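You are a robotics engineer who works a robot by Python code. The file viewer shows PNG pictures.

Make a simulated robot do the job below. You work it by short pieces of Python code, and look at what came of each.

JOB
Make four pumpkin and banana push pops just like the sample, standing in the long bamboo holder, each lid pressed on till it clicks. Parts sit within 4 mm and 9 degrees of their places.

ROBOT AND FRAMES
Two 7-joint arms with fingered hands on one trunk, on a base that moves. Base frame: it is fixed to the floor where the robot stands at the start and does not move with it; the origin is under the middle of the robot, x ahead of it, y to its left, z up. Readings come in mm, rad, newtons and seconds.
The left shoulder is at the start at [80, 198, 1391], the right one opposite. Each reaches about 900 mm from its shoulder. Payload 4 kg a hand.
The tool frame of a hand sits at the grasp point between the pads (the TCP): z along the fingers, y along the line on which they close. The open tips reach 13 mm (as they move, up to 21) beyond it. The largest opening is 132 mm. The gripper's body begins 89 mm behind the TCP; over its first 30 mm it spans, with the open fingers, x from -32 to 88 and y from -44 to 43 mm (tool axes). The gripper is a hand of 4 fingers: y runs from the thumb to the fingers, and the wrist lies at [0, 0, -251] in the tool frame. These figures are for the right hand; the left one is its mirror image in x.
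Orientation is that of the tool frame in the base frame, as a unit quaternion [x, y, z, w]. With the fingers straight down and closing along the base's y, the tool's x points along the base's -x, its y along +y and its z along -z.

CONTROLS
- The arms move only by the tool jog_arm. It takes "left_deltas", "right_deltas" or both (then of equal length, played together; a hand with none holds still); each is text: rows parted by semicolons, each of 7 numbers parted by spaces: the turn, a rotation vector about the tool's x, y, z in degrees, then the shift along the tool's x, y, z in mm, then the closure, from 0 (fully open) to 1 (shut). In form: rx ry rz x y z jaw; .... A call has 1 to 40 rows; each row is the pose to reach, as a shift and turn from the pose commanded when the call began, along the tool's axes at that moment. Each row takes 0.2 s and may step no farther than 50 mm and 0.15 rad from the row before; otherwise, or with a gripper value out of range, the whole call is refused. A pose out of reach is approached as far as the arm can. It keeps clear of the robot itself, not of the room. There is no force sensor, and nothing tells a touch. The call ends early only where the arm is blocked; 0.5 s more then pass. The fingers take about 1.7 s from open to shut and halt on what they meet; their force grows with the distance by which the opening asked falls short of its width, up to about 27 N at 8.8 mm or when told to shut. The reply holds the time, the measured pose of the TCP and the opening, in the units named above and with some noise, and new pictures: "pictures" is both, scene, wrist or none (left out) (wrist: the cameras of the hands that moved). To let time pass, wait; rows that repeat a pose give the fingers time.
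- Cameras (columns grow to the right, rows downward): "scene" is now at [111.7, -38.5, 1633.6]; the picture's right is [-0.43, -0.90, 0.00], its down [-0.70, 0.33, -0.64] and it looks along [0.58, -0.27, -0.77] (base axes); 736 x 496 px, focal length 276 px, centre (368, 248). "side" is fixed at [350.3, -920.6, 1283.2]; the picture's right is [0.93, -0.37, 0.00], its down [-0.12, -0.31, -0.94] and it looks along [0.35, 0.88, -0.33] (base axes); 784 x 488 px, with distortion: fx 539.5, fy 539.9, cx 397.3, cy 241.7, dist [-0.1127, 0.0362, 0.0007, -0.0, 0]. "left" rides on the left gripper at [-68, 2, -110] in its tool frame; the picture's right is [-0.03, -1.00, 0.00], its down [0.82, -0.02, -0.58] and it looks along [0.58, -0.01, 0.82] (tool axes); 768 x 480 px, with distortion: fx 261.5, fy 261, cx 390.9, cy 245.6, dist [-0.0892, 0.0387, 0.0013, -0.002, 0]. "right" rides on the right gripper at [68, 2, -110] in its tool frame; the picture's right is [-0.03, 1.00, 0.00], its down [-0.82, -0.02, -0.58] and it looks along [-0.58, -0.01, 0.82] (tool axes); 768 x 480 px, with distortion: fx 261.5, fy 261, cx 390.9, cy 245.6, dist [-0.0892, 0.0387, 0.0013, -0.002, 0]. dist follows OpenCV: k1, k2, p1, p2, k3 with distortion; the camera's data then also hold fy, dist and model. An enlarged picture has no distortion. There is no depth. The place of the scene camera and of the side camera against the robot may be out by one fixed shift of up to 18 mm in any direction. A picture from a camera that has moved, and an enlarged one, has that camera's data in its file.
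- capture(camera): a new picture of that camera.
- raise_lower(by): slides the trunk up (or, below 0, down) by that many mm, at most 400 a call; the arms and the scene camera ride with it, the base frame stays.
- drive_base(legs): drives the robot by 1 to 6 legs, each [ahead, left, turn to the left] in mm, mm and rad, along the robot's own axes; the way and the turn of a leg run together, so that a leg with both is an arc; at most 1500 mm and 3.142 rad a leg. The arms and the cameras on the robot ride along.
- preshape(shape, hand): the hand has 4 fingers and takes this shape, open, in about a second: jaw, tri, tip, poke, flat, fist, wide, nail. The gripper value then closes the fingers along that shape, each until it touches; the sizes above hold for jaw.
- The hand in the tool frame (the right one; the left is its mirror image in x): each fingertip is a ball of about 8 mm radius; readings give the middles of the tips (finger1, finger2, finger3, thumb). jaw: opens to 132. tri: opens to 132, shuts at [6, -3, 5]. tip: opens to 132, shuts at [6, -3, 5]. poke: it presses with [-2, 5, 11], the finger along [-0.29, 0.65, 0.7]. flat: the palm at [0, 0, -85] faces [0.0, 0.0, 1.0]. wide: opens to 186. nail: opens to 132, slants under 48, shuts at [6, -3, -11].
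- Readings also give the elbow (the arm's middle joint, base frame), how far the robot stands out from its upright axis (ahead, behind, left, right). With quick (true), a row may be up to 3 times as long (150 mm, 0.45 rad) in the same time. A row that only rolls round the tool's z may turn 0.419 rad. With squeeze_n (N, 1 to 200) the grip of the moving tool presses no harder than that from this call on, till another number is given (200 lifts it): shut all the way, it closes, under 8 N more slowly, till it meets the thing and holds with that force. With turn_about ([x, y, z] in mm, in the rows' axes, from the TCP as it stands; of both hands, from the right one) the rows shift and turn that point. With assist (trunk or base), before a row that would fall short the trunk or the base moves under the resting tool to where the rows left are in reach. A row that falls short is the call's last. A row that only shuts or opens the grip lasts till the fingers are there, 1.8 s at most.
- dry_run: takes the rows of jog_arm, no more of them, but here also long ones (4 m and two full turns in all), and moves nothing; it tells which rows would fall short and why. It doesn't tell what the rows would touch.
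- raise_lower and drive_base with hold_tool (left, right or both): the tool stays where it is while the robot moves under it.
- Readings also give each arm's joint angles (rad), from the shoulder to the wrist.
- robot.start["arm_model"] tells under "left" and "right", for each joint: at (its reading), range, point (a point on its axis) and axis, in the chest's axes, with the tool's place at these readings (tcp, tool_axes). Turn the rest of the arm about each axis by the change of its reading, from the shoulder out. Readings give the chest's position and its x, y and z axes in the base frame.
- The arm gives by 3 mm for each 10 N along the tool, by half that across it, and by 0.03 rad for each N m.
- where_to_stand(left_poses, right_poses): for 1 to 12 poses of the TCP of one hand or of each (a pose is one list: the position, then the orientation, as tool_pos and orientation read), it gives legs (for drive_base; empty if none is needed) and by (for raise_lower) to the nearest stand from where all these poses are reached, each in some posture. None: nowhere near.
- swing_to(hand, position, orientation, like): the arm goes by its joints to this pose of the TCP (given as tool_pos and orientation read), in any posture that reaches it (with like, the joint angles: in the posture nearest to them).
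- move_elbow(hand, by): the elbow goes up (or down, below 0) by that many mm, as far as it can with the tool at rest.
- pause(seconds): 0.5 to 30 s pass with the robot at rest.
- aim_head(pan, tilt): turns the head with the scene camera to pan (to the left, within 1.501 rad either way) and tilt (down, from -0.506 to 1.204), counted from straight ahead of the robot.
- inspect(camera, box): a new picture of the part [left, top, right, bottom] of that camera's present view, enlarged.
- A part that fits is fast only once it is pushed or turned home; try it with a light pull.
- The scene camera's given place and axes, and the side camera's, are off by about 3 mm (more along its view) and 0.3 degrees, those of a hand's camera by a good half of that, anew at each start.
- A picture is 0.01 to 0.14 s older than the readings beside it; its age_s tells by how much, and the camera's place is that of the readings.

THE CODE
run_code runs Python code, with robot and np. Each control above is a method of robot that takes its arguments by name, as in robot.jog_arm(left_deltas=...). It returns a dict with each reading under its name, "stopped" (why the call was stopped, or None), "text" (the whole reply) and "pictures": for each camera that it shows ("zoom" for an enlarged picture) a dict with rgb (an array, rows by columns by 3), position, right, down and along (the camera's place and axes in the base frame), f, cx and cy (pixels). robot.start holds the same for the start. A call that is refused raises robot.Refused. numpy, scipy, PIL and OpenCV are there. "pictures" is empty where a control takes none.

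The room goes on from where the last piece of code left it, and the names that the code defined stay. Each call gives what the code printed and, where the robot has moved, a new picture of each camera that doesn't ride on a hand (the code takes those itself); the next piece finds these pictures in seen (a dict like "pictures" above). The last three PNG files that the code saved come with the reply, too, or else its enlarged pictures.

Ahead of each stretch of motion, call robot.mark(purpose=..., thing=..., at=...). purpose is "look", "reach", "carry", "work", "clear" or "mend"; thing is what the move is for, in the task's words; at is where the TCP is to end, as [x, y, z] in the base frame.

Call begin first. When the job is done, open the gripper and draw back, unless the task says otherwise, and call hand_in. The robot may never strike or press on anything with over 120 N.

Request:
begin()

```text
The code runs in /workdir/runs/start0.
time_s: 0.0
left_tool_pos: [387.1, 33.5, 987.0]
left_orientation: [0.0, 1.0, 0.0, 0.0]
left_opening: 131.9
left_shape: jaw
left_fingertips: [[-18.0, 74.2, 5.5], [17.6, 73.5, 4.5], [18.3, -73.7, 4.9], [-17.8, -73.9, 4.6]]
left_joint angles: [-0.49, -0.49, 1.194, 1.319, 1.969, 2.728, -2.253]
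left_elbow: [131.5, 169.8, 1139.1]
right_tool_pos: [365.3, -277.4, 986.6]
right_orientation: [0.0, 1.0, 0.001, 0.0]
right_opening: 132.1
right_shape: jaw
right_fingertips: [[17.6, 74.1, 4.6], [-18.5, 74.3, 5.0], [-17.0, -74.0, 5.1], [17.5, -73.4, 4.9]]
right_joint angles: [0.272, -0.693, 1.21, 1.52, 1.925, 2.777, 0.082]
right_elbow: [90.0, -198.6, 1132.2]
trunk travel left (down, up): [-800.0, 40.0]
robot x, y, heading: [1.1, -0.1, 0.002]
stands out: [482.0, 275.0, 312.0, 360.0]
chest position: [1.5, -1.5, 1390.0]
chest axes: [[1.0, 0.0, -0.0012], [0.0, 1.0, 0.0005], [0.0012, -0.0005, 1.0]]
head pan, tilt: [-0.442, 0.878]
at 0 s; pictures: scene, side
```

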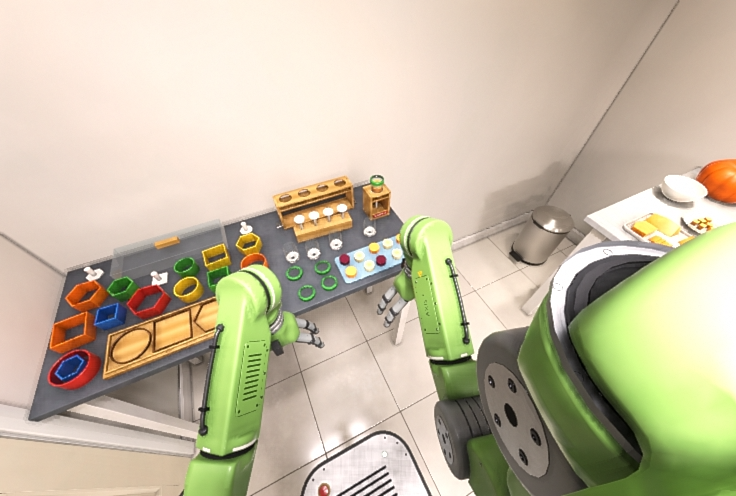

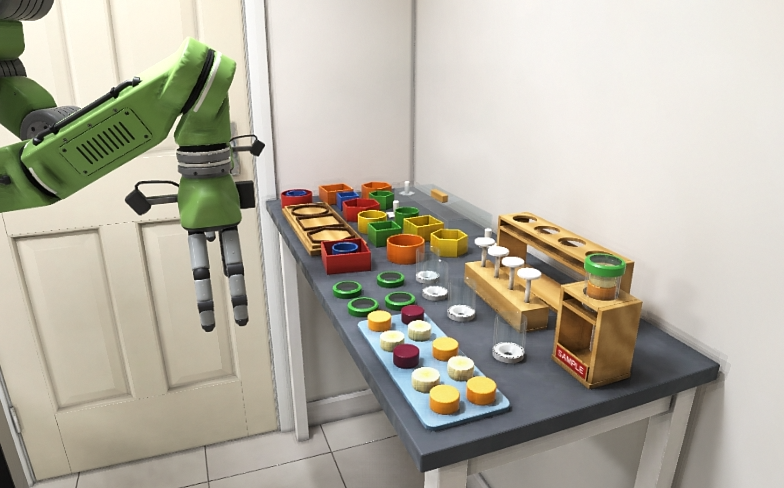

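```python
from PIL import Image
import cv2
print(robot.start.keys())
print(robot.start['arm_model'])
def sv(p,name):
    Image.fromarray(p['rgb']).save(name)
r=robot.inspect(camera='side',box=[520,230,680,400]); sv(r['pictures']['zoom'],'a.png'); print(r['text']); print({k:v for k,v in r['pictures']['zoom'].items() if k!='rgb'}, r['pictures']['zoom']['rgb'].shape)
r=robot.inspect(camera='side',box=[320,190,660,440]); sv(r['pictures']['zoom'],'b.png')
r=robot.inspect(camera='scene',box=[260,160,420,310]); sv(r['pictures']['zoom'],'c.png')
```

```text
dict_keys(['stopped', 'text', 'time_s', 'left_tool_pos', 'left_orientation', 'left_opening', 'left_shape', 'left_fingertips', 'left_joint angles', 'left_elbow', 'right_tool_pos', 'right_orientation', 'right_opening', 'right_shape', 'right_fingertips', 'right_joint angles', 'right_elbow', 'trunk travel left (down, up)', 'robot x, y, heading', 'stands out', 'chest position', 'chest axes', 'head pan, tilt', 'pictures', 'arm_model'])
{'left': {'at': [-0.49044, -0.49131, 1.19398, 1.31982, 1.96856, 2.72743, -2.25322], 'range': [[-1.8675, 1.8675], [-1.15192, 2.16421], [-0.45379, 1.65806], [0.03491, 2.56563], [-2.86234, 2.86234], [-2.86234, 2.86234], [-3.00197, 3.00197]], 'point': [[78.3, 198.2, 100.2], [78.4, 198.2, 0.1], [8.7, 235.4, -148.0], [128.8, 171.3, -252.7], [220.1, 122.5, -242.4], [384.7, 34.6, -151.7], [384.8, 34.6, -221.7]], 'axis': [[-0.0012, 0.0005, 1.0], [-0.4711, -0.8821, -0.0001], [-0.4711, -0.8821, -0.0001], [-0.4711, -0.8821, -0.0001], [-0.7932, 0.4236, -0.4375], [-0.5468, 0.6722, 0.4991], [-0.0012, 0.0006, 1.0]], 'slides': [False, False, False, False, False, False, False], 'tcp': [385.0, 34.5, -403.0], 'tool_axes': [[-1.0, -0.0002, -0.0012], [-0.0002, 1.0, -0.0006], [0.0012, -0.0006, -1.0]]}, 'right': {'at': [0.2721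, -0.69272, 1.20986, 1.52088, 1.9251, 2.77595, 0.08203], 'range': [[-1.8675, 1.8675], [-1.15192, 2.16421], [-0.45379, 1.65806], [0.03491, 2.56563], [-2.86234, 2.86234], [-2.86234, 2.86234], [-3.00197, 3.00197]], 'point': [[78.3, -196.8, 100.4], [78.4, -196.9, 0.3], [-24.8, -168.1, -129.0], [85.5, -198.9, -257.1], [185.1, -226.7, -245.1], [363.4, -276.4, -151.5], [363.5, -276.5, -221.5]], 'axis': [[0.0012, -0.0005, -1.0], [-0.2688, -0.9632, 0.0001], [-0.2688, -0.9632, 0.0001], [-0.2688, -0.9632, 0.0001], [0.8595, -0.2398, 0.4515], [0.8638, 0.0708, -0.4989], [0.0015, -0.0004, -1.0]], 'slides': [False, False, False, False, False, False, False], 'tcp': [363.8, -276.5, -402.8], 'tool_axes': [[-1.0, 0.0, -0.0015], [0.0, 1.0, -0.0004], [0.0015, -0.0004, -1.0]]}}
2.77 times; it has an f, cx and cy of its own
{'position': array([ 350.3, -920.6, 1283.2]), 'right': array([ 0.9294, -0.3691,  0.    ]), 'down': array([-0.1231, -0.31  , -0.9427]), 'along': array([ 0.348 ,  0.8761, -0.3336]), 'f': 1493.6, 'cx': -185.7, 'cy': 33.5, 'age_s': 0.12} (488, 784, 3)
at 0 s; pictures: a.png, b.png, c.png
```

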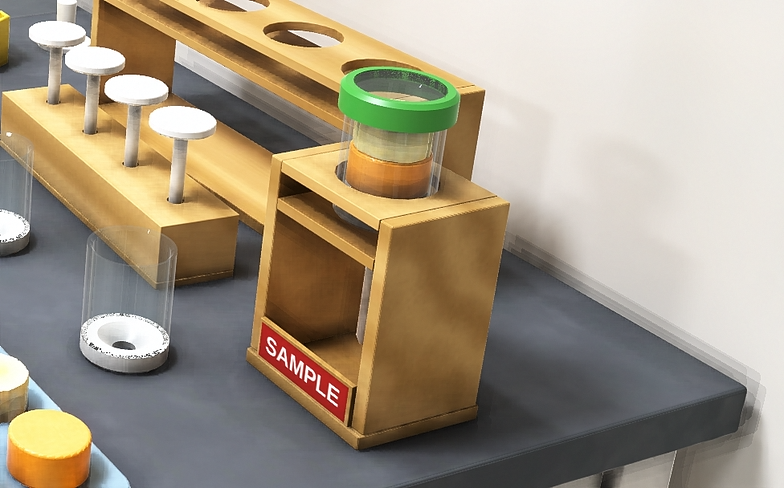

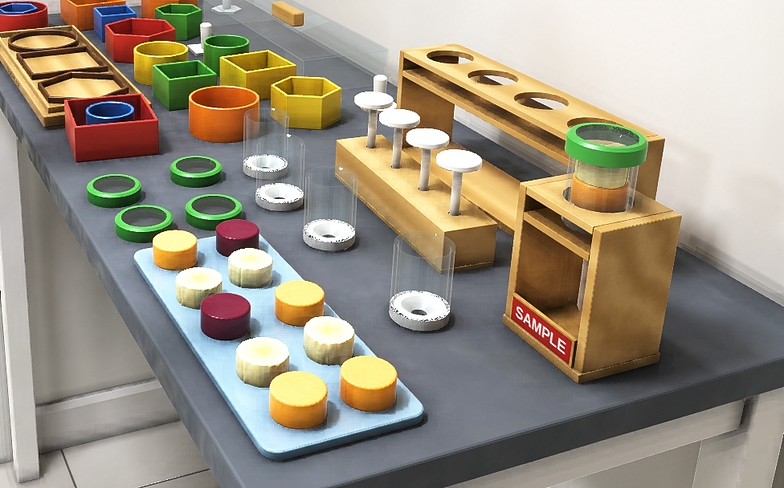

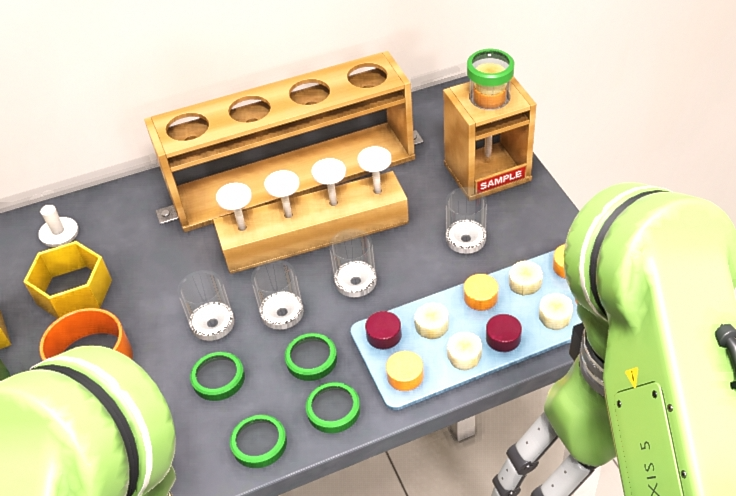

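```python
Z={}
def zoom(cam,box,name=None):
    r=robot.inspect(camera=cam,box=box); p=r['pictures']['zoom']
    if name: sv(p,name+'.png'); Z[name]=p
    return p
zoom('side',[560,240,650,330],'s_samp')
zoom('scene',[355,168,400,224],'h_samp')
zoom('side',[545,300,650,395],'s_samp2')
```

```text
at 0 s; pictures: s_samp.png, h_samp.png, s_samp2.png
```

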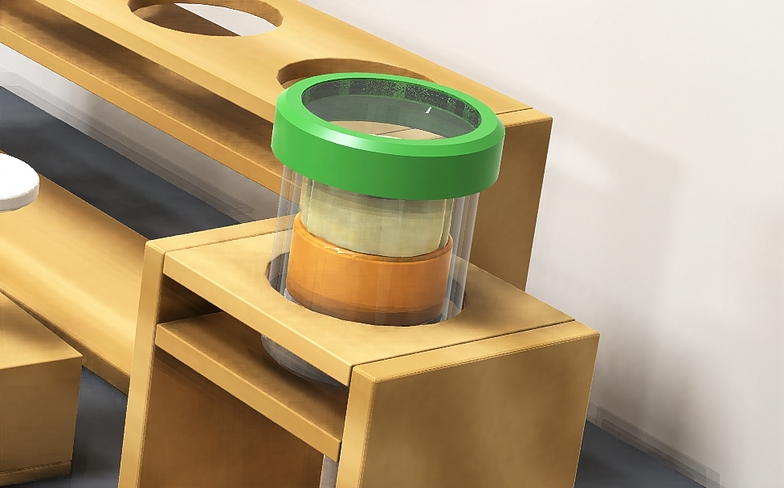

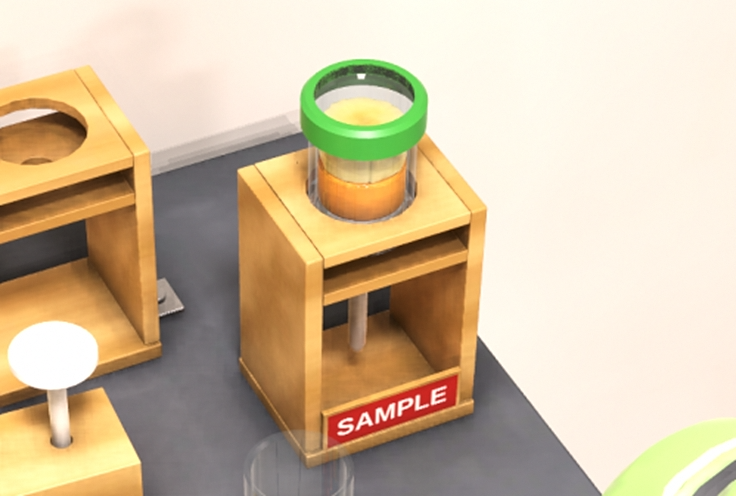

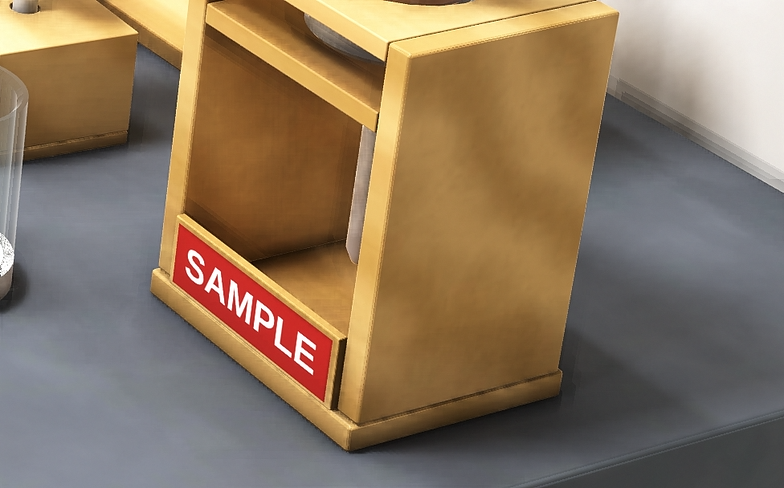

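```python
zoom('side',[400,235,545,375],'s_tubes')
zoom('side',[455,205,645,335],'s_hold')
zoom('scene',[268,170,364,246],'h_hold')
```

```text
at 0 s; pictures: s_tubes.png, s_hold.png, h_hold.png
```

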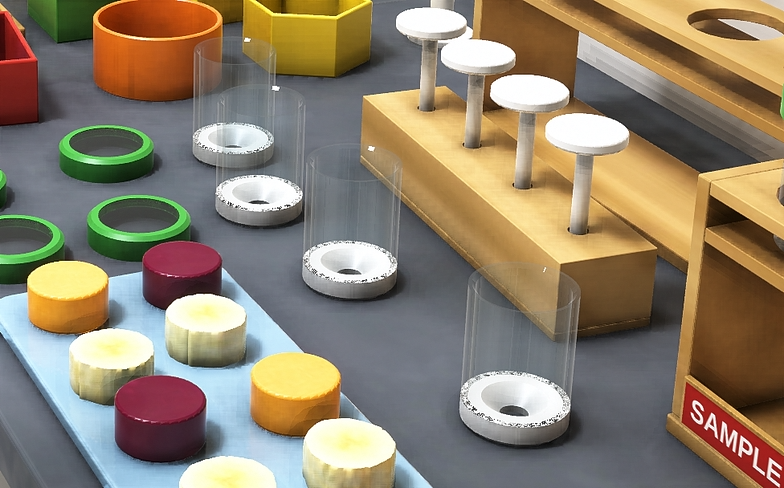

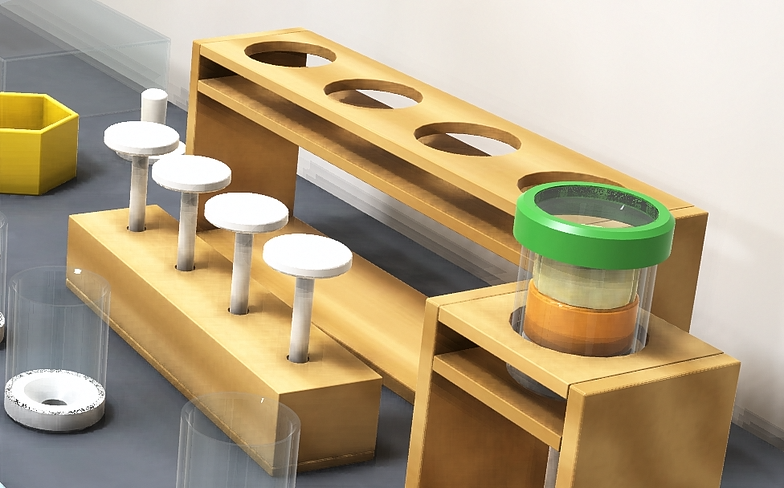

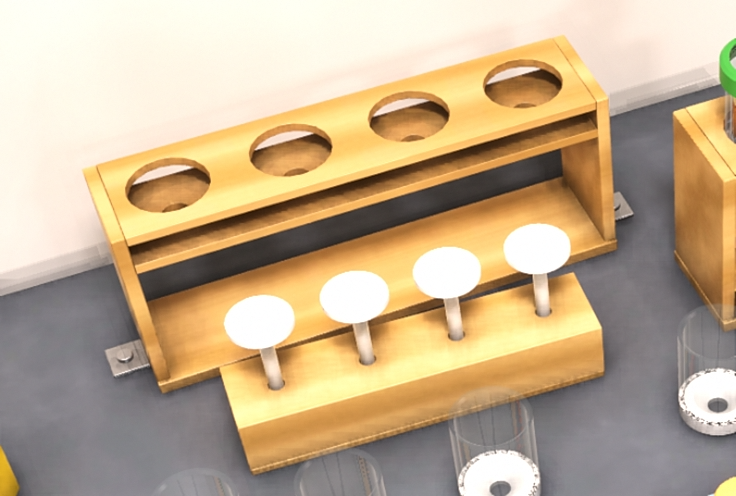

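```python
zoom('side',[325,260,440,330],'s_lids')
zoom('side',[350,295,520,435],'s_tray')
zoom('scene',[275,228,365,305],'h_lids')
```

```text
at 0 s; pictures: s_lids.png, s_tray.png, h_lids.png
```

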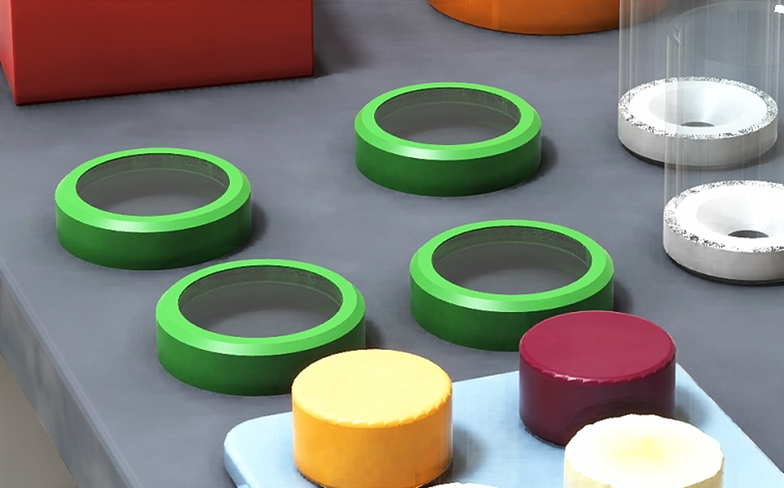

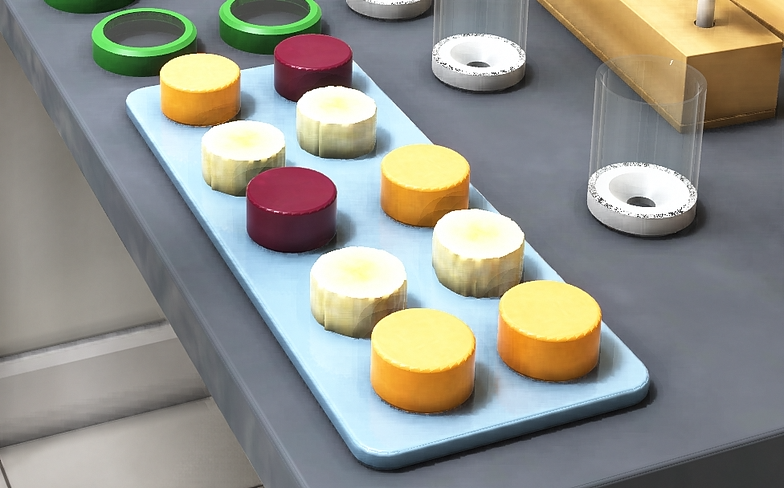

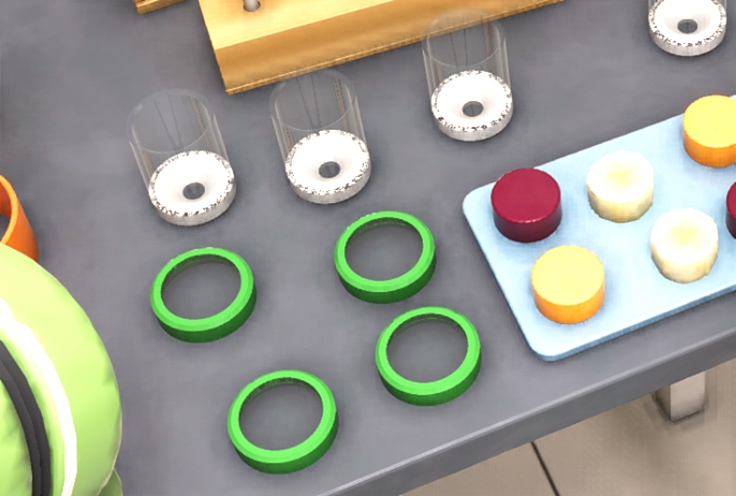

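```python
from scipy.spatial.transform import Rotation as Rot
from scipy.optimize import least_squares
np.set_printoptions(precision=1,suppress=True,linewidth=160)
def camR(p): return np.array([p['right'],p['down'],p['along']],float)
def Kof(p): return np.array([[p['f'],0,p['cx']],[0,p.get('fy',p['f']),p['cy']],[0,0,1.]])
def ray(p,u,v):
    if p.get('dist') is not None:
        x,y=cv2.undistortPointsIter(np.array([[[u,v]]],float),Kof(p),np.array(p['dist'],float),None,None,(3,50,1e-9)).ravel()
    else:
        x,y=(u-p['cx'])/p['f'],(v-p['cy'])/p['f']
    d=camR(p).T@np.array([x,y,1.]); return np.array(p['position'],float),d/np.linalg.norm(d)
def proj(p,X):
    X=np.atleast_2d(np.array(X,float)); c=(X-np.array(p['position']))@camR(p).T
    if p.get('dist') is not None:
        return cv2.projectPoints(c,np.zeros(3),np.zeros(3),Kof(p),np.array(p['dist'],float))[0].reshape(-1,2)
    return np.c_[p['f']*c[:,0]/c[:,2]+p['cx'],p['f']*c[:,1]/c[:,2]+p['cy']]
def onz(p,u,v,z):
    o,d=ray(p,u,v); return o+d*(z-o[2])/d[2]
def tri(*obs):
    A=np.zeros((3,3));b=np.zeros(3);rs=[ray(*o) for o in obs]
    for o,d in rs:
        M=np.eye(3)-np.outer(d,d);A+=M;b+=M@o
    X=np.linalg.solve(A,b)
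    return X,[round(float(np.linalg.norm(np.cross(X-o,d))),1) for o,d in rs]
print({k:v for k,v in robot.start['pictures']['side'].items() if k!='rgb'})
print({k:v for k,v in robot.start['pictures']['scene'].items() if k!='rgb'})
for n,a,b in [('hole1',(290,54),(168,185)),('hole2',(373,94),(291,150)),('hole3',(467,139),(409,116)),('pl1',(141,134),(259,320)),('pl2',(191,170),(354,295)),('pl3',(246,208),(446,270)),('pl4',(307,252),(537,247)),
  ('plh1',(137,229),(276,385)),('plh4',(298,359),(543,313)),('blockcorner',(275,475),(603,375)),('blk2',(67,287),(252,472)),('holdtop',(709,211),(564,36)),('holdtop2',(193,41),(84,170))]:
    print(n,*tri((Z['s_hold'],*a),(Z['h_hold'],*b)))
for n,a,b in [('lidA',(448,116),(203,286)),('lidB',(153,185),(282,414)),('lidC',(261,301),(428,348)),('lidD',(511,259),(385,250)),('beet',(597,346),(526,195)),('pump',(372,387),(568,275))]:
    print(n,*tri((Z['s_lids'],*a),(Z['h_lids'],*b)))
for n,a,b in [('t1',(233,143),(192,183)),('t2',(259,194),(328,161)),('t3',(349,262),(471,100)),('t4',(514,397),(688,19))]:
    print(n,*tri((Z['s_tubes'],*a),(Z['h_lids'],*b)))
print('sample',*tri((Z['s_samp'],388,108),(Z['h_samp'],364,95)))
```

```text
{'position': array([ 350.3, -920.6, 1283.2]), 'right': array([ 0.9, -0.4,  0. ]), 'down': array([-0.1, -0.3, -0.9]), 'along': array([ 0.3,  0.9, -0.3]), 'f': 539.5, 'cx': 397.3, 'cy': 241.7, 'fy': 539.9, 'dist': array([-0.1,  0. ,  0. , -0. ,  0. ]), 'model': 'radial', 'age_s': 0.12}
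{'position': array([ 111.7,  -38.5, 1633.6]), 'right': array([-0.4, -0.9,  0. ]), 'down': array([-0.7,  0.3, -0.6]), 'along': array([ 0.6, -0.3, -0.8]), 'f': 276.0, 'cx': 368.0, 'cy': 248.0, 'age_s': 0.115}
hole1 [938.3 -99.5 982.2] [0.4, 0.4]
hole2 [ 938.3 -169.7  982. ] [0.2, 0.2]
hole3 [ 938.3 -239.8  982. ] [0.1, 0.1]
pl1 [ 840.7 -117.8  956.9] [0.3, 0.3]
pl2 [ 837.6 -169.8  956.4] [0.0, 0.0]
pl3 [ 834.5 -221.5  956.7] [0.2, 0.2]
pl4 [ 830.9 -273.7  956.2] [0.2, 0.2]
plh1 [ 841.6 -117.7  905.8] [0.3, 0.3]
plh4 [ 831.2 -273.6  905.5] [0.0, 0.0]
blockcorner [ 806.  -298.6  866.7] [0.0, 0.0]
blk2 [819.3 -90.1 867. ] [0.9, 0.9]
holdtop [ 972.2 -349.7  981.8] [0.5, 0.5]
holdtop2 [919.7 -57.2 996. ] [19.6, 19.6]
lidA [686.  -40.9 880.3] [0.2, 0.2]
lidB [596.2 -55.  880.1] [0.2, 0.2]
lidC [ 601.2 -132.2  880.1] [0.0, 0.0]
lidD [ 667.9 -132.8  880.1] [0.2, 0.2]
beet [ 659.3 -209.8  893.5] [0.4, 0.4]
pump [ 603.  -209.7  893.4] [0.3, 0.3]
t1 [757.6 -53.9 874.5] [0.8, 0.8]
t2 [ 739.5 -124.9  876.5] [0.5, 0.5]
t3 [ 746.8 -211.1  876.5] [0.8, 0.8]
t4 [ 751.3 -347.9  876.8] [0.3, 0.3]
sample [ 842.4 -419.8 1029.3] [0.6, 0.6]
at 0 s; pictures: none, as the robot has not moved
```

```python
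zoom('side',[160,215,280,340],'s_hand')
zoom('scene',[365,260,430,335],'h_handR')
zoom('scene',[265,300,335,362],'h_handL')
```

```text
at 0 s; pictures: s_hand.png, h_handR.png, h_handL.png
```

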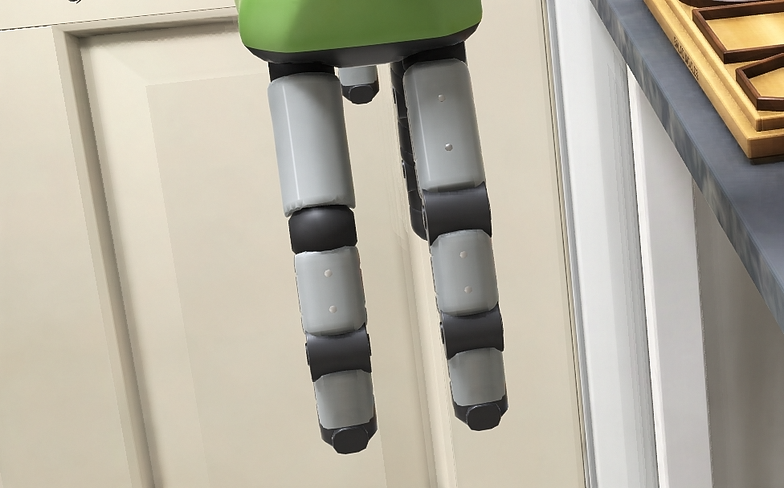

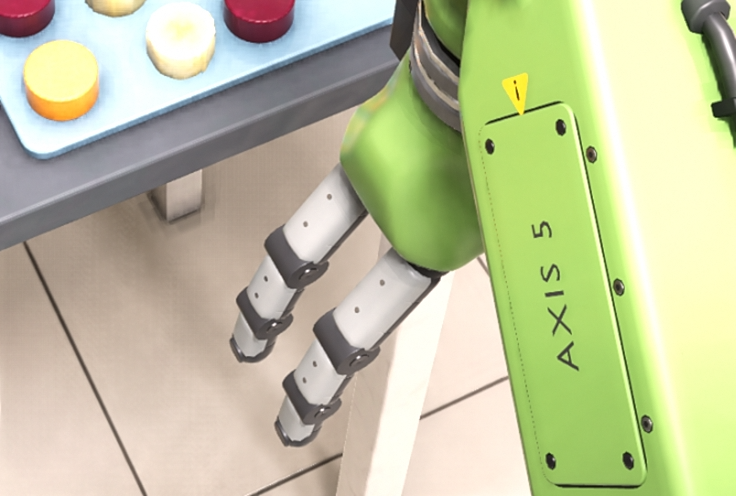

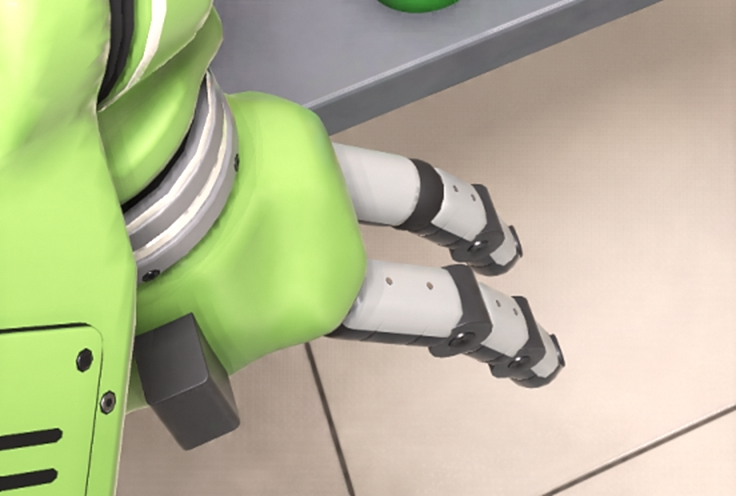

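```python
r=robot.capture(camera='right'); Z['r0']=r['pictures']['right']; sv(Z['r0'],'r0.png'); print(r['text']); print({k:v for k,v in Z['r0'].items() if k!='rgb'})
r=robot.capture(camera='left'); Z['l0']=r['pictures']['left']; sv(Z['l0'],'l0.png')
print(r.keys())
```

```text
taken
{'position': array([ 298.5, -275.8, 1096.4]), 'right': array([0., 1., 0.]), 'down': array([ 0.8, -0. ,  0.6]), 'along': array([ 0.6, -0. , -0.8]), 'f': 261.5, 'cx': 390.9, 'cy': 245.6, 'fy': 261.0, 'dist': array([-0.1,  0. ,  0. , -0. ,  0. ]), 'model': 'radial', 'age_s': 0.104}
dict_keys(['stopped', 'text', 'taken', 'pictures'])
at 0 s; pictures: r0.png, l0.png
```

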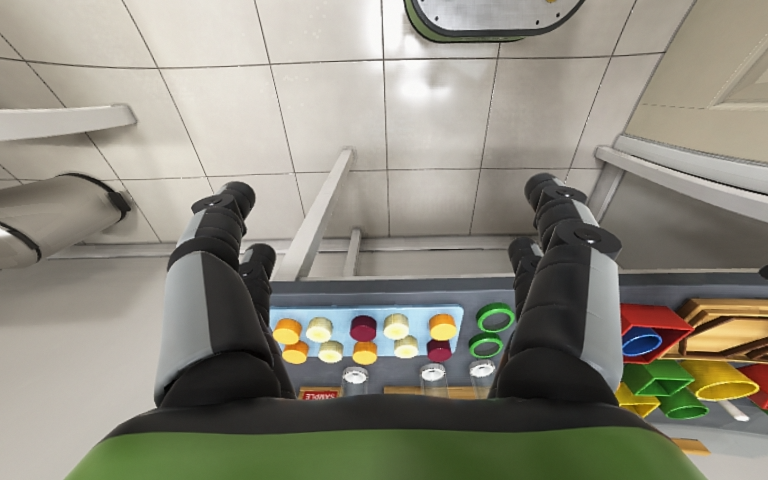

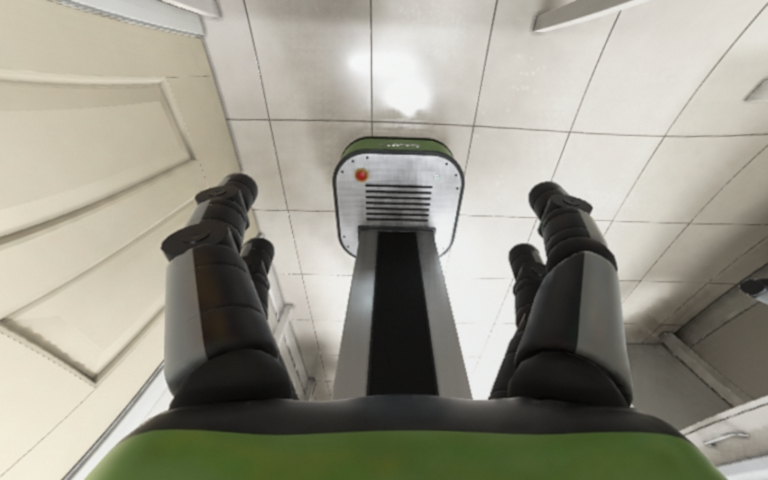

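```python
st=robot.start
def Rq(q): return Rot.from_quat(q).as_matrix()
def tips(st,h): return np.array(st[h+'_tool_pos'])+np.array(st[h+'_fingertips'])@Rq(st[h+'_orientation']).T
tr=tips(st,'right'); tl=tips(st,'left'); print(tr,tl)
print(proj(Z['s_hand'],tr),proj(Z['s_hand'],tl)); print(proj(Z['h_handR'],tr)); print(proj(Z['h_handL'],tl))
obs=[(Z['s_hand'],tr[3],(348,428)),(Z['s_hand'],tr[2],(480,405)),(Z['h_handR'],tr[0],(297,426)),(Z['h_handR'],tr[1],(250,342)),(Z['h_handL'],tl[3],(500,255)),(Z['h_handL'],tl[2],(540,365))]
def res(s): return np.concatenate([(proj(p,X+s)[0]-uv)/p['f']*700 for p,X,uv in obs])
o=least_squares(res,np.zeros(3)); print(o.x,o.fun)
zoom('right',[262,285,530,400],'r0z')
```

```text
[[ 347.7 -203.3  982.1]
 [ 383.8 -203.1  981.7]
 [ 382.3 -351.4  981.4]
 [ 347.8 -350.8  981.6]] [[405.1 107.7 981.5]
 [369.5 107.  982.5]
 [368.8 -40.2 982.1]
 [404.9 -40.4 982.4]]
[[325.6 279. ]
 [431.8 264.5]
 [473.1 455.7]
 [350.3 475.8]] [[418.4  21.3]
 [342.4  27.7]
 [359.7 124.6]
 [447.5 113.5]]
[[301.5 448.6]
 [257.1 368.5]
 [583.3 227.9]
 [630.6 297.3]]
[[ 11.1 493.9]
 [ 37.2 611.9]
 [544.  386.8]
 [505.2 278.5]]
[ 2.2  0.2 15.3] [ 1.4 -0.3 -1.5  1.   1.3  0.2  2.1  1.4 -1.6 -0.9 -1.9 -1.2]
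at 0 s; pictures: r0z.png
```

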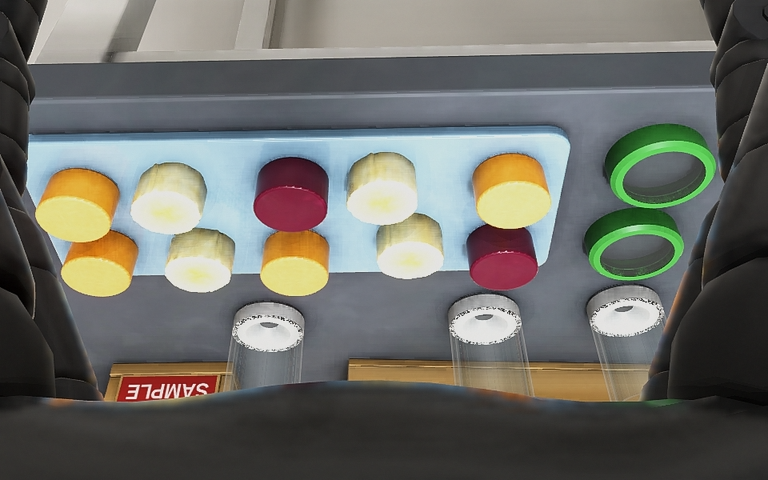

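```python
S0=np.array([2.2,0.2,15.3])
print(proj(Z['r0z'],np.array([[603,-209.7,893.4],[659.3,-209.8,893.5],[601.2,-132.2,880.1],[751.3,-347.9,876.8]])-S0), 'obs (513,204) (502,268) (662,176) (268,333)')
def width(p,X,u0,u1,v):
    d=(np.array(X)-p['position'])@camR(p)[2]
    o,a=ray(p,u0,v);o,b=ray(p,u1,v)
    # diameter of vertical cylinder: horizontal angle
    a=a[:2]/np.linalg.norm(a[:2]);b=b[:2]/np.linalg.norm(b[:2]);ang=np.arccos(a@b)
    return 2*np.linalg.norm((np.array(X)-o)[:2])*np.sin(ang/2)
print('lid',width(Z['s_lids'],[601.2,-132.2,880.1],156,366,330))
print('pump',width(Z['s_lids'],[603,-209.7,880.1],292,453,400))
print('beet',width(Z['s_lids'],[659.3,-209.8,880.1],518,677,360))
print('tube base',width(Z['s_tubes'],[751.3,-347.9,880.1],459,571,400))
print('tube top',width(Z['s_tubes'],[751.3,-347.9,880.1],467,581,290))
print('plunger',width(Z['s_hold'],[830.9,-273.7,880.1],262,352,256),width(Z['s_hold'],[830.9,-273.7,880.1],294,311,310))
print('hole',width(Z['s_hold'],[938.3,-239.8,880.1],414,521,139))
X=[842.4,-419.8,1029.3]
print('sample lid',width(Z['s_samp'],X,271,504,140),'tube',width(Z['s_samp'],X,277,473,220),'pump',width(Z['s_samp'],X,291,453,255),'ban',width(Z['s_samp'],X,300,451,215))
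def zat(p,xy,u,v,r=0):
    o,d=ray(p,u,v); D=np.linalg.norm(np.array(xy[:2])-o[:2])-r; return o[2]+d[2]/np.linalg.norm(d[:2])*D
print('samp lid bottom',zat(Z['s_samp'],X,380,198,26),'lid chamfer',zat(Z['s_samp'],X,380,156,26),'pump top',zat(Z['s_samp'],X,372,261,19),'pump bottom',zat(Z['s_samp'],X,370,315,19),'tube bottom',zat(Z['s_samp'],X,335,383,22))
X=[751.3,-347.9]
print('tube bottom',zat(Z['s_tubes'],X,513,446,23),'base top',zat(Z['s_tubes'],X,514,423,23),'tube top far',zat(Z['s_tubes'],X,525,259,-23),'near',zat(Z['s_tubes'],X,523,310,23))
X=[601.2,-132.2]
print('lid bottom',zat(Z['s_lids'],X,261,396,26),zat(Z['s_lids'],X,261,357,26))
X=[603,-209.7]
print('pump bottom',zat(Z['s_tray'],X,200,126,19),zat(Z['s_tray'],X,200,93,19))
X=[830.9,-273.7]
print('plunger',zat(Z['s_hold'],X,307,280,19),zat(Z['s_hold'],X,307,270,19))
```

```text
[[516.8 208. ]
 [506.6 273.5]
 [667.5 180.6]
 [269.8 335.2]] obs (513,204) (502,268) (662,176) (268,333)
lid 52.339038019626805
pump 36.99153503915677
beet 37.389462079875884
tube base 45.604866128882776
tube top 45.390728977110236
plunger 37.10855269592433 7.080242045334833
hole 46.084096916391076
sample lid 52.471770531624884 tube 44.609791367962764 pump 37.0206911637647 ban 34.35233066457144
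samp lid bottom 1015.4091477169782 lid chamfer 1025.9660489080775 pump top 996.1401024441184 pump bottom 981.9934624892057 tube bottom 963.8882435677499
tube bottom 867.1653267624247 base top 877.9119038311403 tube top far 929.3827581011955 near 929.4942819016239
lid bottom 867.1993149415568 877.7602609942624
pump bottom 875.7791293972773 892.4700891100363
plunger 951.1595432601016 955.6660801058233
at 0 s; pictures: none, as the robot has not moved
```

```python
from scipy.ndimage import map_coordinates, gaussian_filter
def circ(c,r,n=90,a=None):
    if a is None: a=np.linspace(0,2*np.pi,n,endpoint=False)
    return np.c_[c[0]+r*np.cos(a),c[1]+r*np.sin(a),np.full(len(a),c[2])]
def zoom_at(cam,X,fac=6,name=None):
    base=robot.capture(camera=cam)['pictures'][cam]
    u,v=proj(base,X)[0]; H,W=base['rgb'].shape[:2]; w,h=W/fac/2,H/fac/2
    u=min(max(u,w),W-w); v=min(max(v,h),H-h)
    return zoom(cam,[int(round(u-w)),int(round(v-h)),int(round(u+w)),int(round(v+h))],name)
def edges(p,c,r,a,win):
    if '_g' not in p: p['_g']=gaussian_filter(p['rgb'].astype(float),(0.8,0.8,0))
    g=p['_g']; P=proj(p,circ(c,r,a=a)); T=proj(p,circ(c,r,a=a+0.01))-P; T/=np.linalg.norm(T,axis=1)[:,None]; N=np.c_[T[:,1],-T[:,0]]
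    t=np.arange(-win,win+.01,.25); Q=P[:,None]+N[:,None]*t[None,:,None]
    v=np.stack([map_coordinates(g[...,k],[Q[...,1],Q[...,0]],order=1,mode='nearest') for k in range(3)],-1)
    d=np.linalg.norm(np.gradient(v,axis=1),axis=2)*4; d=gaussian_filter(d,(0,1.5))
    i=np.argmax(d*(1-0.3*(t/win)**2),1); ok=(i>0)&(i<len(t)-1)&(d[np.arange(len(a)),i]>3)
    H,W=g.shape[:2]; ok&=(P[:,0]>2)&(P[:,0]<W-3)&(P[:,1]>2)&(P[:,1]<H-3)
    return P+N*t[i][:,None]+0.0,N,ok
def fitc(views,c,r,free='xyzr',wins=(6,4,2.5),n=120):
    # views: list of (pic, angle mask fn or None)
    x=np.array([*c,r],float); idx=['xyzr'.index(k) for k in free]
    for win in wins:
        D=[]
        for p,m in views:
            a=np.linspace(0,2*np.pi,n,endpoint=False)
            if m is not None:
                o=np.array(p['position']); rel=(a-np.arctan2(o[1]-x[1],o[0]-x[0])+np.pi)%(2*np.pi)-np.pi; a=a[m(np.degrees(rel))]
            E,N,ok=edges(p,x[:3],x[3],a,win); D.append((p,a[ok],E[ok],N[ok]))
        def f(y):
            z=x.copy(); z[idx]=y
            return np.concatenate([((proj(p,circ(z[:3],z[3],a=a))-E)*N).sum(1) for p,a,E,N in D if len(a)])
        o=least_squares(f,x[idx],loss='cauchy',f_scale=0.6); x[idx]=o.x
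    return x,round(float(np.median(abs(o.fun))),2),len(o.fun)
def overlay(p,cs,name=None,col=(255,0,255),sc=1,n=60):
    im=cv2.resize(p['rgb'],None,fx=sc,fy=sc,interpolation=cv2.INTER_CUBIC) if sc!=1 else p['rgb'].copy()
    for c in cs:
        for u,v in proj(p,circ(c[:3],c[3],n)):
            if abs(u)<5000 and abs(v)<5000: cv2.circle(im,(int(round((u+.5)*sc-.5)),int(round((v+.5)*sc-.5))),1,col,-1)
    if name: Image.fromarray(im).save(name+'.png')
    return im
M={}; V={}
init={'H1':(938.3,-99.5,982,24),'H2':(938.3,-169.7,982,24),'H3':(938.3,-239.8,982,24),'H4':(938.3,-309.8,982,24),
 'P1':(840.7,-117.8,956.5,18),'P2':(837.6,-169.8,956.5,18),'P3':(834.5,-221.5,956.5,18),'P4':(830.9,-273.7,956.5,18),
 'L1':(686,-40.9,880.1,20.5),'L2':(596.2,-55,880.1,20.5),'L3':(601.2,-132.2,880.1,20.5),'L4':(667.9,-132.8,880.1,20.5)}
far=lambda a:abs(a)>80
for k,x in init.items():
    ps,ph=zoom_at('side',x[:3]),zoom_at('scene',x[:3]); V[k]=(ps,ph)
    m=far if k[0]=='P' else None
    M[k],e,n=fitc([(ps,m),(ph,m)],x[:3],x[3],free='xyr' if k in('H4',) or k[0]=='P' else 'xyzr'); print(k,np.round(M[k],2),e,n)
def mosaic(ims,name,nc=2):
    h=max(i.shape[0] for i in ims); w=max(i.shape[1] for i in ims); nr=-(-len(ims)//nc); out=np.zeros((h*nr,w*nc,3),np.uint8)
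    for j,i in enumerate(ims): out[j//nc*h:j//nc*h+i.shape[0],j%nc*w:j%nc*w+i.shape[1]]=i
    Image.fromarray(out).save(name+'.png')
mosaic([overlay(V[k][j],M.values()) for k in('H2','P2') for j in(0,1)],'m1')
mosaic([overlay(V[k][j],M.values()) for k in('H4','L3') for j in(0,1)],'m2')
```

```text
H1 [938.1 -99.4 982.7  23.2] 0.27 239
H2 [ 938.2 -169.5  982.5   23.2] 0.25 240
H3 [ 938.3 -239.7  982.2   23.3] 0.25 240
H4 [ 938.9 -310.1  982.    23.2] 0.22 204
P1 [ 841.5 -117.7  956.5   18.7] 0.36 119
P2 [ 838.1 -169.7  956.5   18.9] 0.49 123
P3 [ 834.8 -221.7  956.5   18.9] 0.44 128
P4 [ 831.5 -273.7  956.5   18.9] 0.35 123
L1 [686.4 -39.8 880.3  20.5] 0.24 240
L2 [596.3 -54.6 880.6  20.5] 0.24 240
L3 [ 601.1 -132.   880.3   20.5] 0.29 240
L4 [ 668.4 -132.6  880.1   20.5] 0.26 240
at 0 s; pictures: m1.png, m2.png
```

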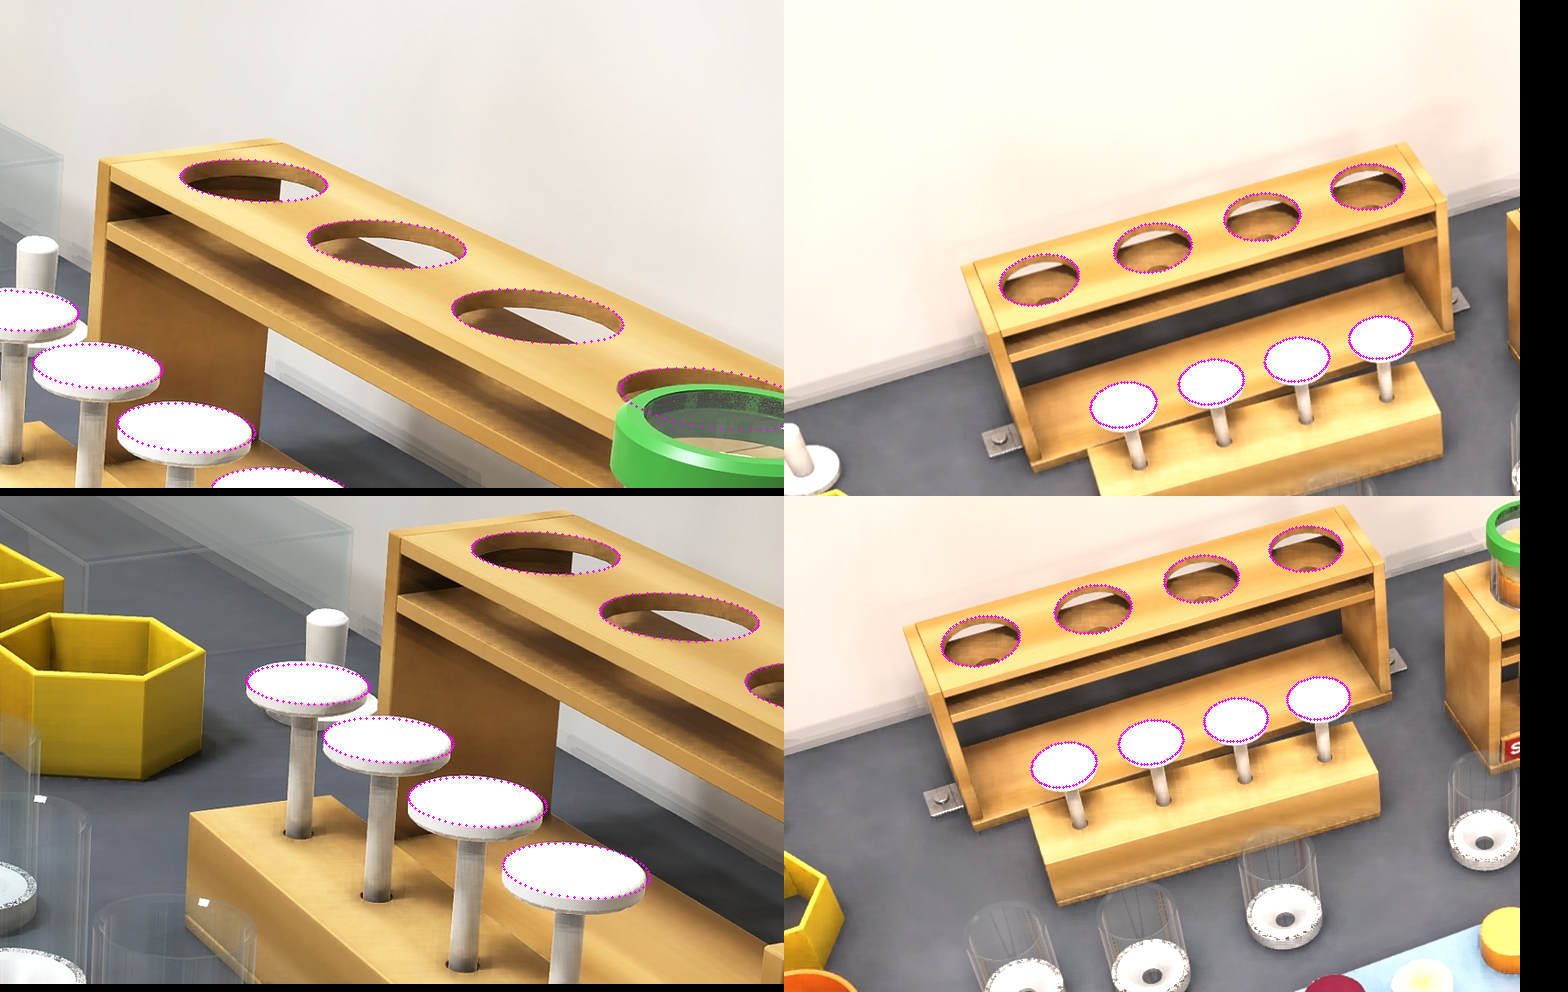

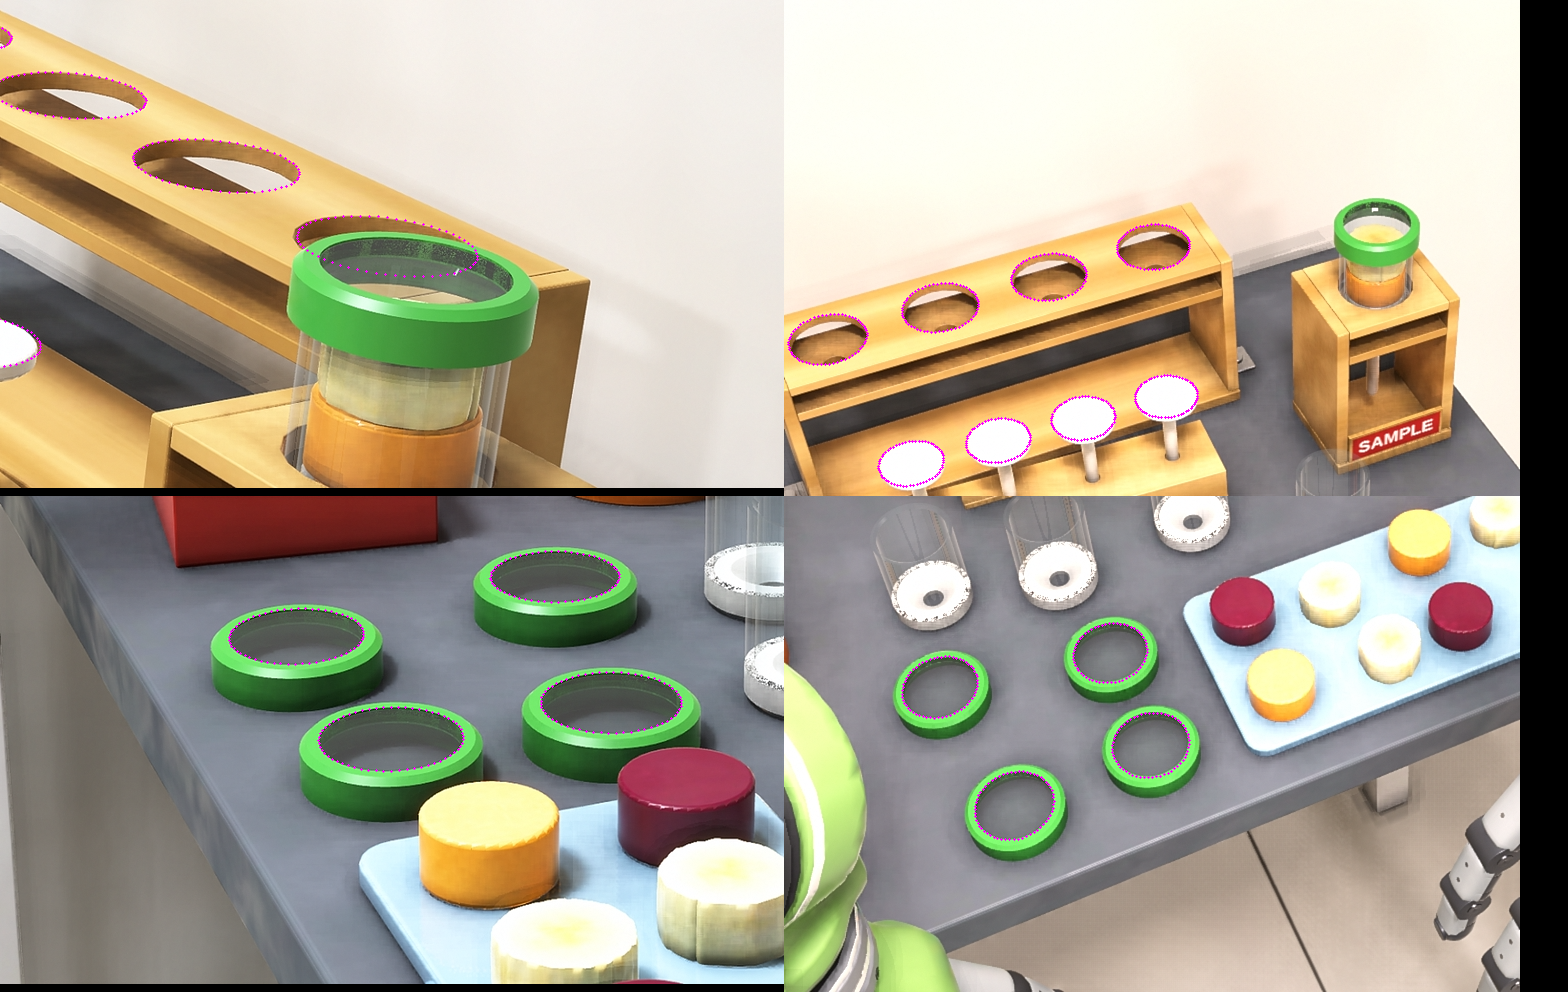

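```python
tin={'T1':(757.6,-53.9),'T2':(739.5,-124.9),'T3':(746.8,-211.1),'T4':(751.3,-347.9)}
for k,x in tin.items():
    X=(*x,895); V[k]=(zoom_at('side',X),zoom_at('scene',X))
    a,e,n=fitc([(V[k][0],lambda a:abs(a)>95),(V[k][1],lambda a:abs(a)>95)],(*x,877),22.3,free='xyr'); print(k,np.round(a,2),e,n); M[k]=a
mosaic([overlay(V[k][j],[M[k],(*M[k][:2],929.5,22.4),(*M[k][:2],867,22.4)],n=30) for k in('T4','T2') for j in(0,1)],'m1')
p=Z['s_tray']
din={'K1':(200,73),'K2':(425,167),'K3':(550,306),'K4':(423,335),'B1':(336,104),'B2':(244,141),'B3':(478,232),'B4':(359,270),'R1':(313,51),'R2':(292,190)}
for k,uv in din.items():
    X=onz(p,*uv,893.4); V[k]=(zoom_at('side',X),zoom_at('scene',X))
    vs=[(V[k][0],far)]+([] if k in('K3','K4') else [(V[k][1],far)])
    a,e,n=fitc(vs,X,18 if k[0]!='B' else 17,free='xyr'); M[k]=a; print(k,X,np.round(a,2),e,n)
mosaic([overlay(V[k][j],[M[q] for q in din],n=30) for k in('B1','B3') for j in(0,1)],'m2')
for uv in [(345,150),(357,231),(300,245),(450,240),(600,153),(130,118)]: print(uv,onz(Z['r0'],*uv,0))
for uv in [(370,138),(335,200),(464,185)]: print('base',uv,onz(Z['l0'],*uv,150),onz(Z['l0'],*uv,250))
ps=robot.start['pictures']['side']
for uv in [(421,457),(718,364),(266,200),(640,322)]: print('table',onz(ps,*uv,867))
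```

```text
T1 [757.1 -53.3 877.   22.7] 0.24 110
T2 [ 739.3 -124.5  877.    22.6] 0.25 113
T3 [ 746.1 -211.8  877.    22.4] 0.48 113
T4 [ 750.3 -349.5  877.    22.5] 0.33 110
K1 [ 602.2 -211.   893.4] [ 603.3 -209.7  893.4   18.7] 0.41 122
K2 [ 660.4 -324.3  893.4] [ 661.  -323.3  893.4   18.1] 0.54 130
K3 [ 658.5 -429.7  893.4] [ 657.4 -431.2  893.4   18.2] 0.26 67
K4 [ 607.7 -428.5  893.4] [ 606.7 -430.4  893.4   18.3] 0.27 67
B1 [ 648.1 -261.   893.4] [ 648.  -261.3  893.4   17.3] 0.85 119
B2 [ 598.5 -276.5  893.4] [ 598.3 -276.1  893.4   17.8] 0.61 112
B3 [ 657.5 -376.2  893.4] [ 657.3 -376.3  893.4   17. ] 0.87 106
B4 [ 603.6 -383.   893.4] [ 602.7 -384.5  893.4   17.8] 0.63 107
R1 [ 659.  -209.6  893.4] [ 659.2 -209.6  893.4   18.4] 0.29 134
R2 [ 602.2 -320.8  893.4] [ 602.3 -320.1  893.4   18. ] 0.76 130
(345, 150) [ 583.9 -470.9    0. ]
(357, 231) [ 979.5 -459.4    0. ]
(300, 245) [1056.2 -763.4    0. ]
(450, 240) [1045.1    7.2    0. ]
(600, 153) [607.6 615.5   0. ]
(130, 118) [  426.4 -1305.1     0. ]
base (370, 138) [244.4 102.3 150. ] [266.9  95.2 250. ]
base (335, 200) [  4.1 245.6 150. ] [ 51.9 223.4 250. ]
base (464, 185) [  81.1 -255.7  150. ] [ 120.8 -224.9  250. ]
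table [ 547.7 -494.   867. ]
table [1020.5 -491.3  867. ]
table [557.8 664.1 867. ]
table [1011.3 -346.   867. ]
at 0 s; pictures: m1.png, m2.png
```

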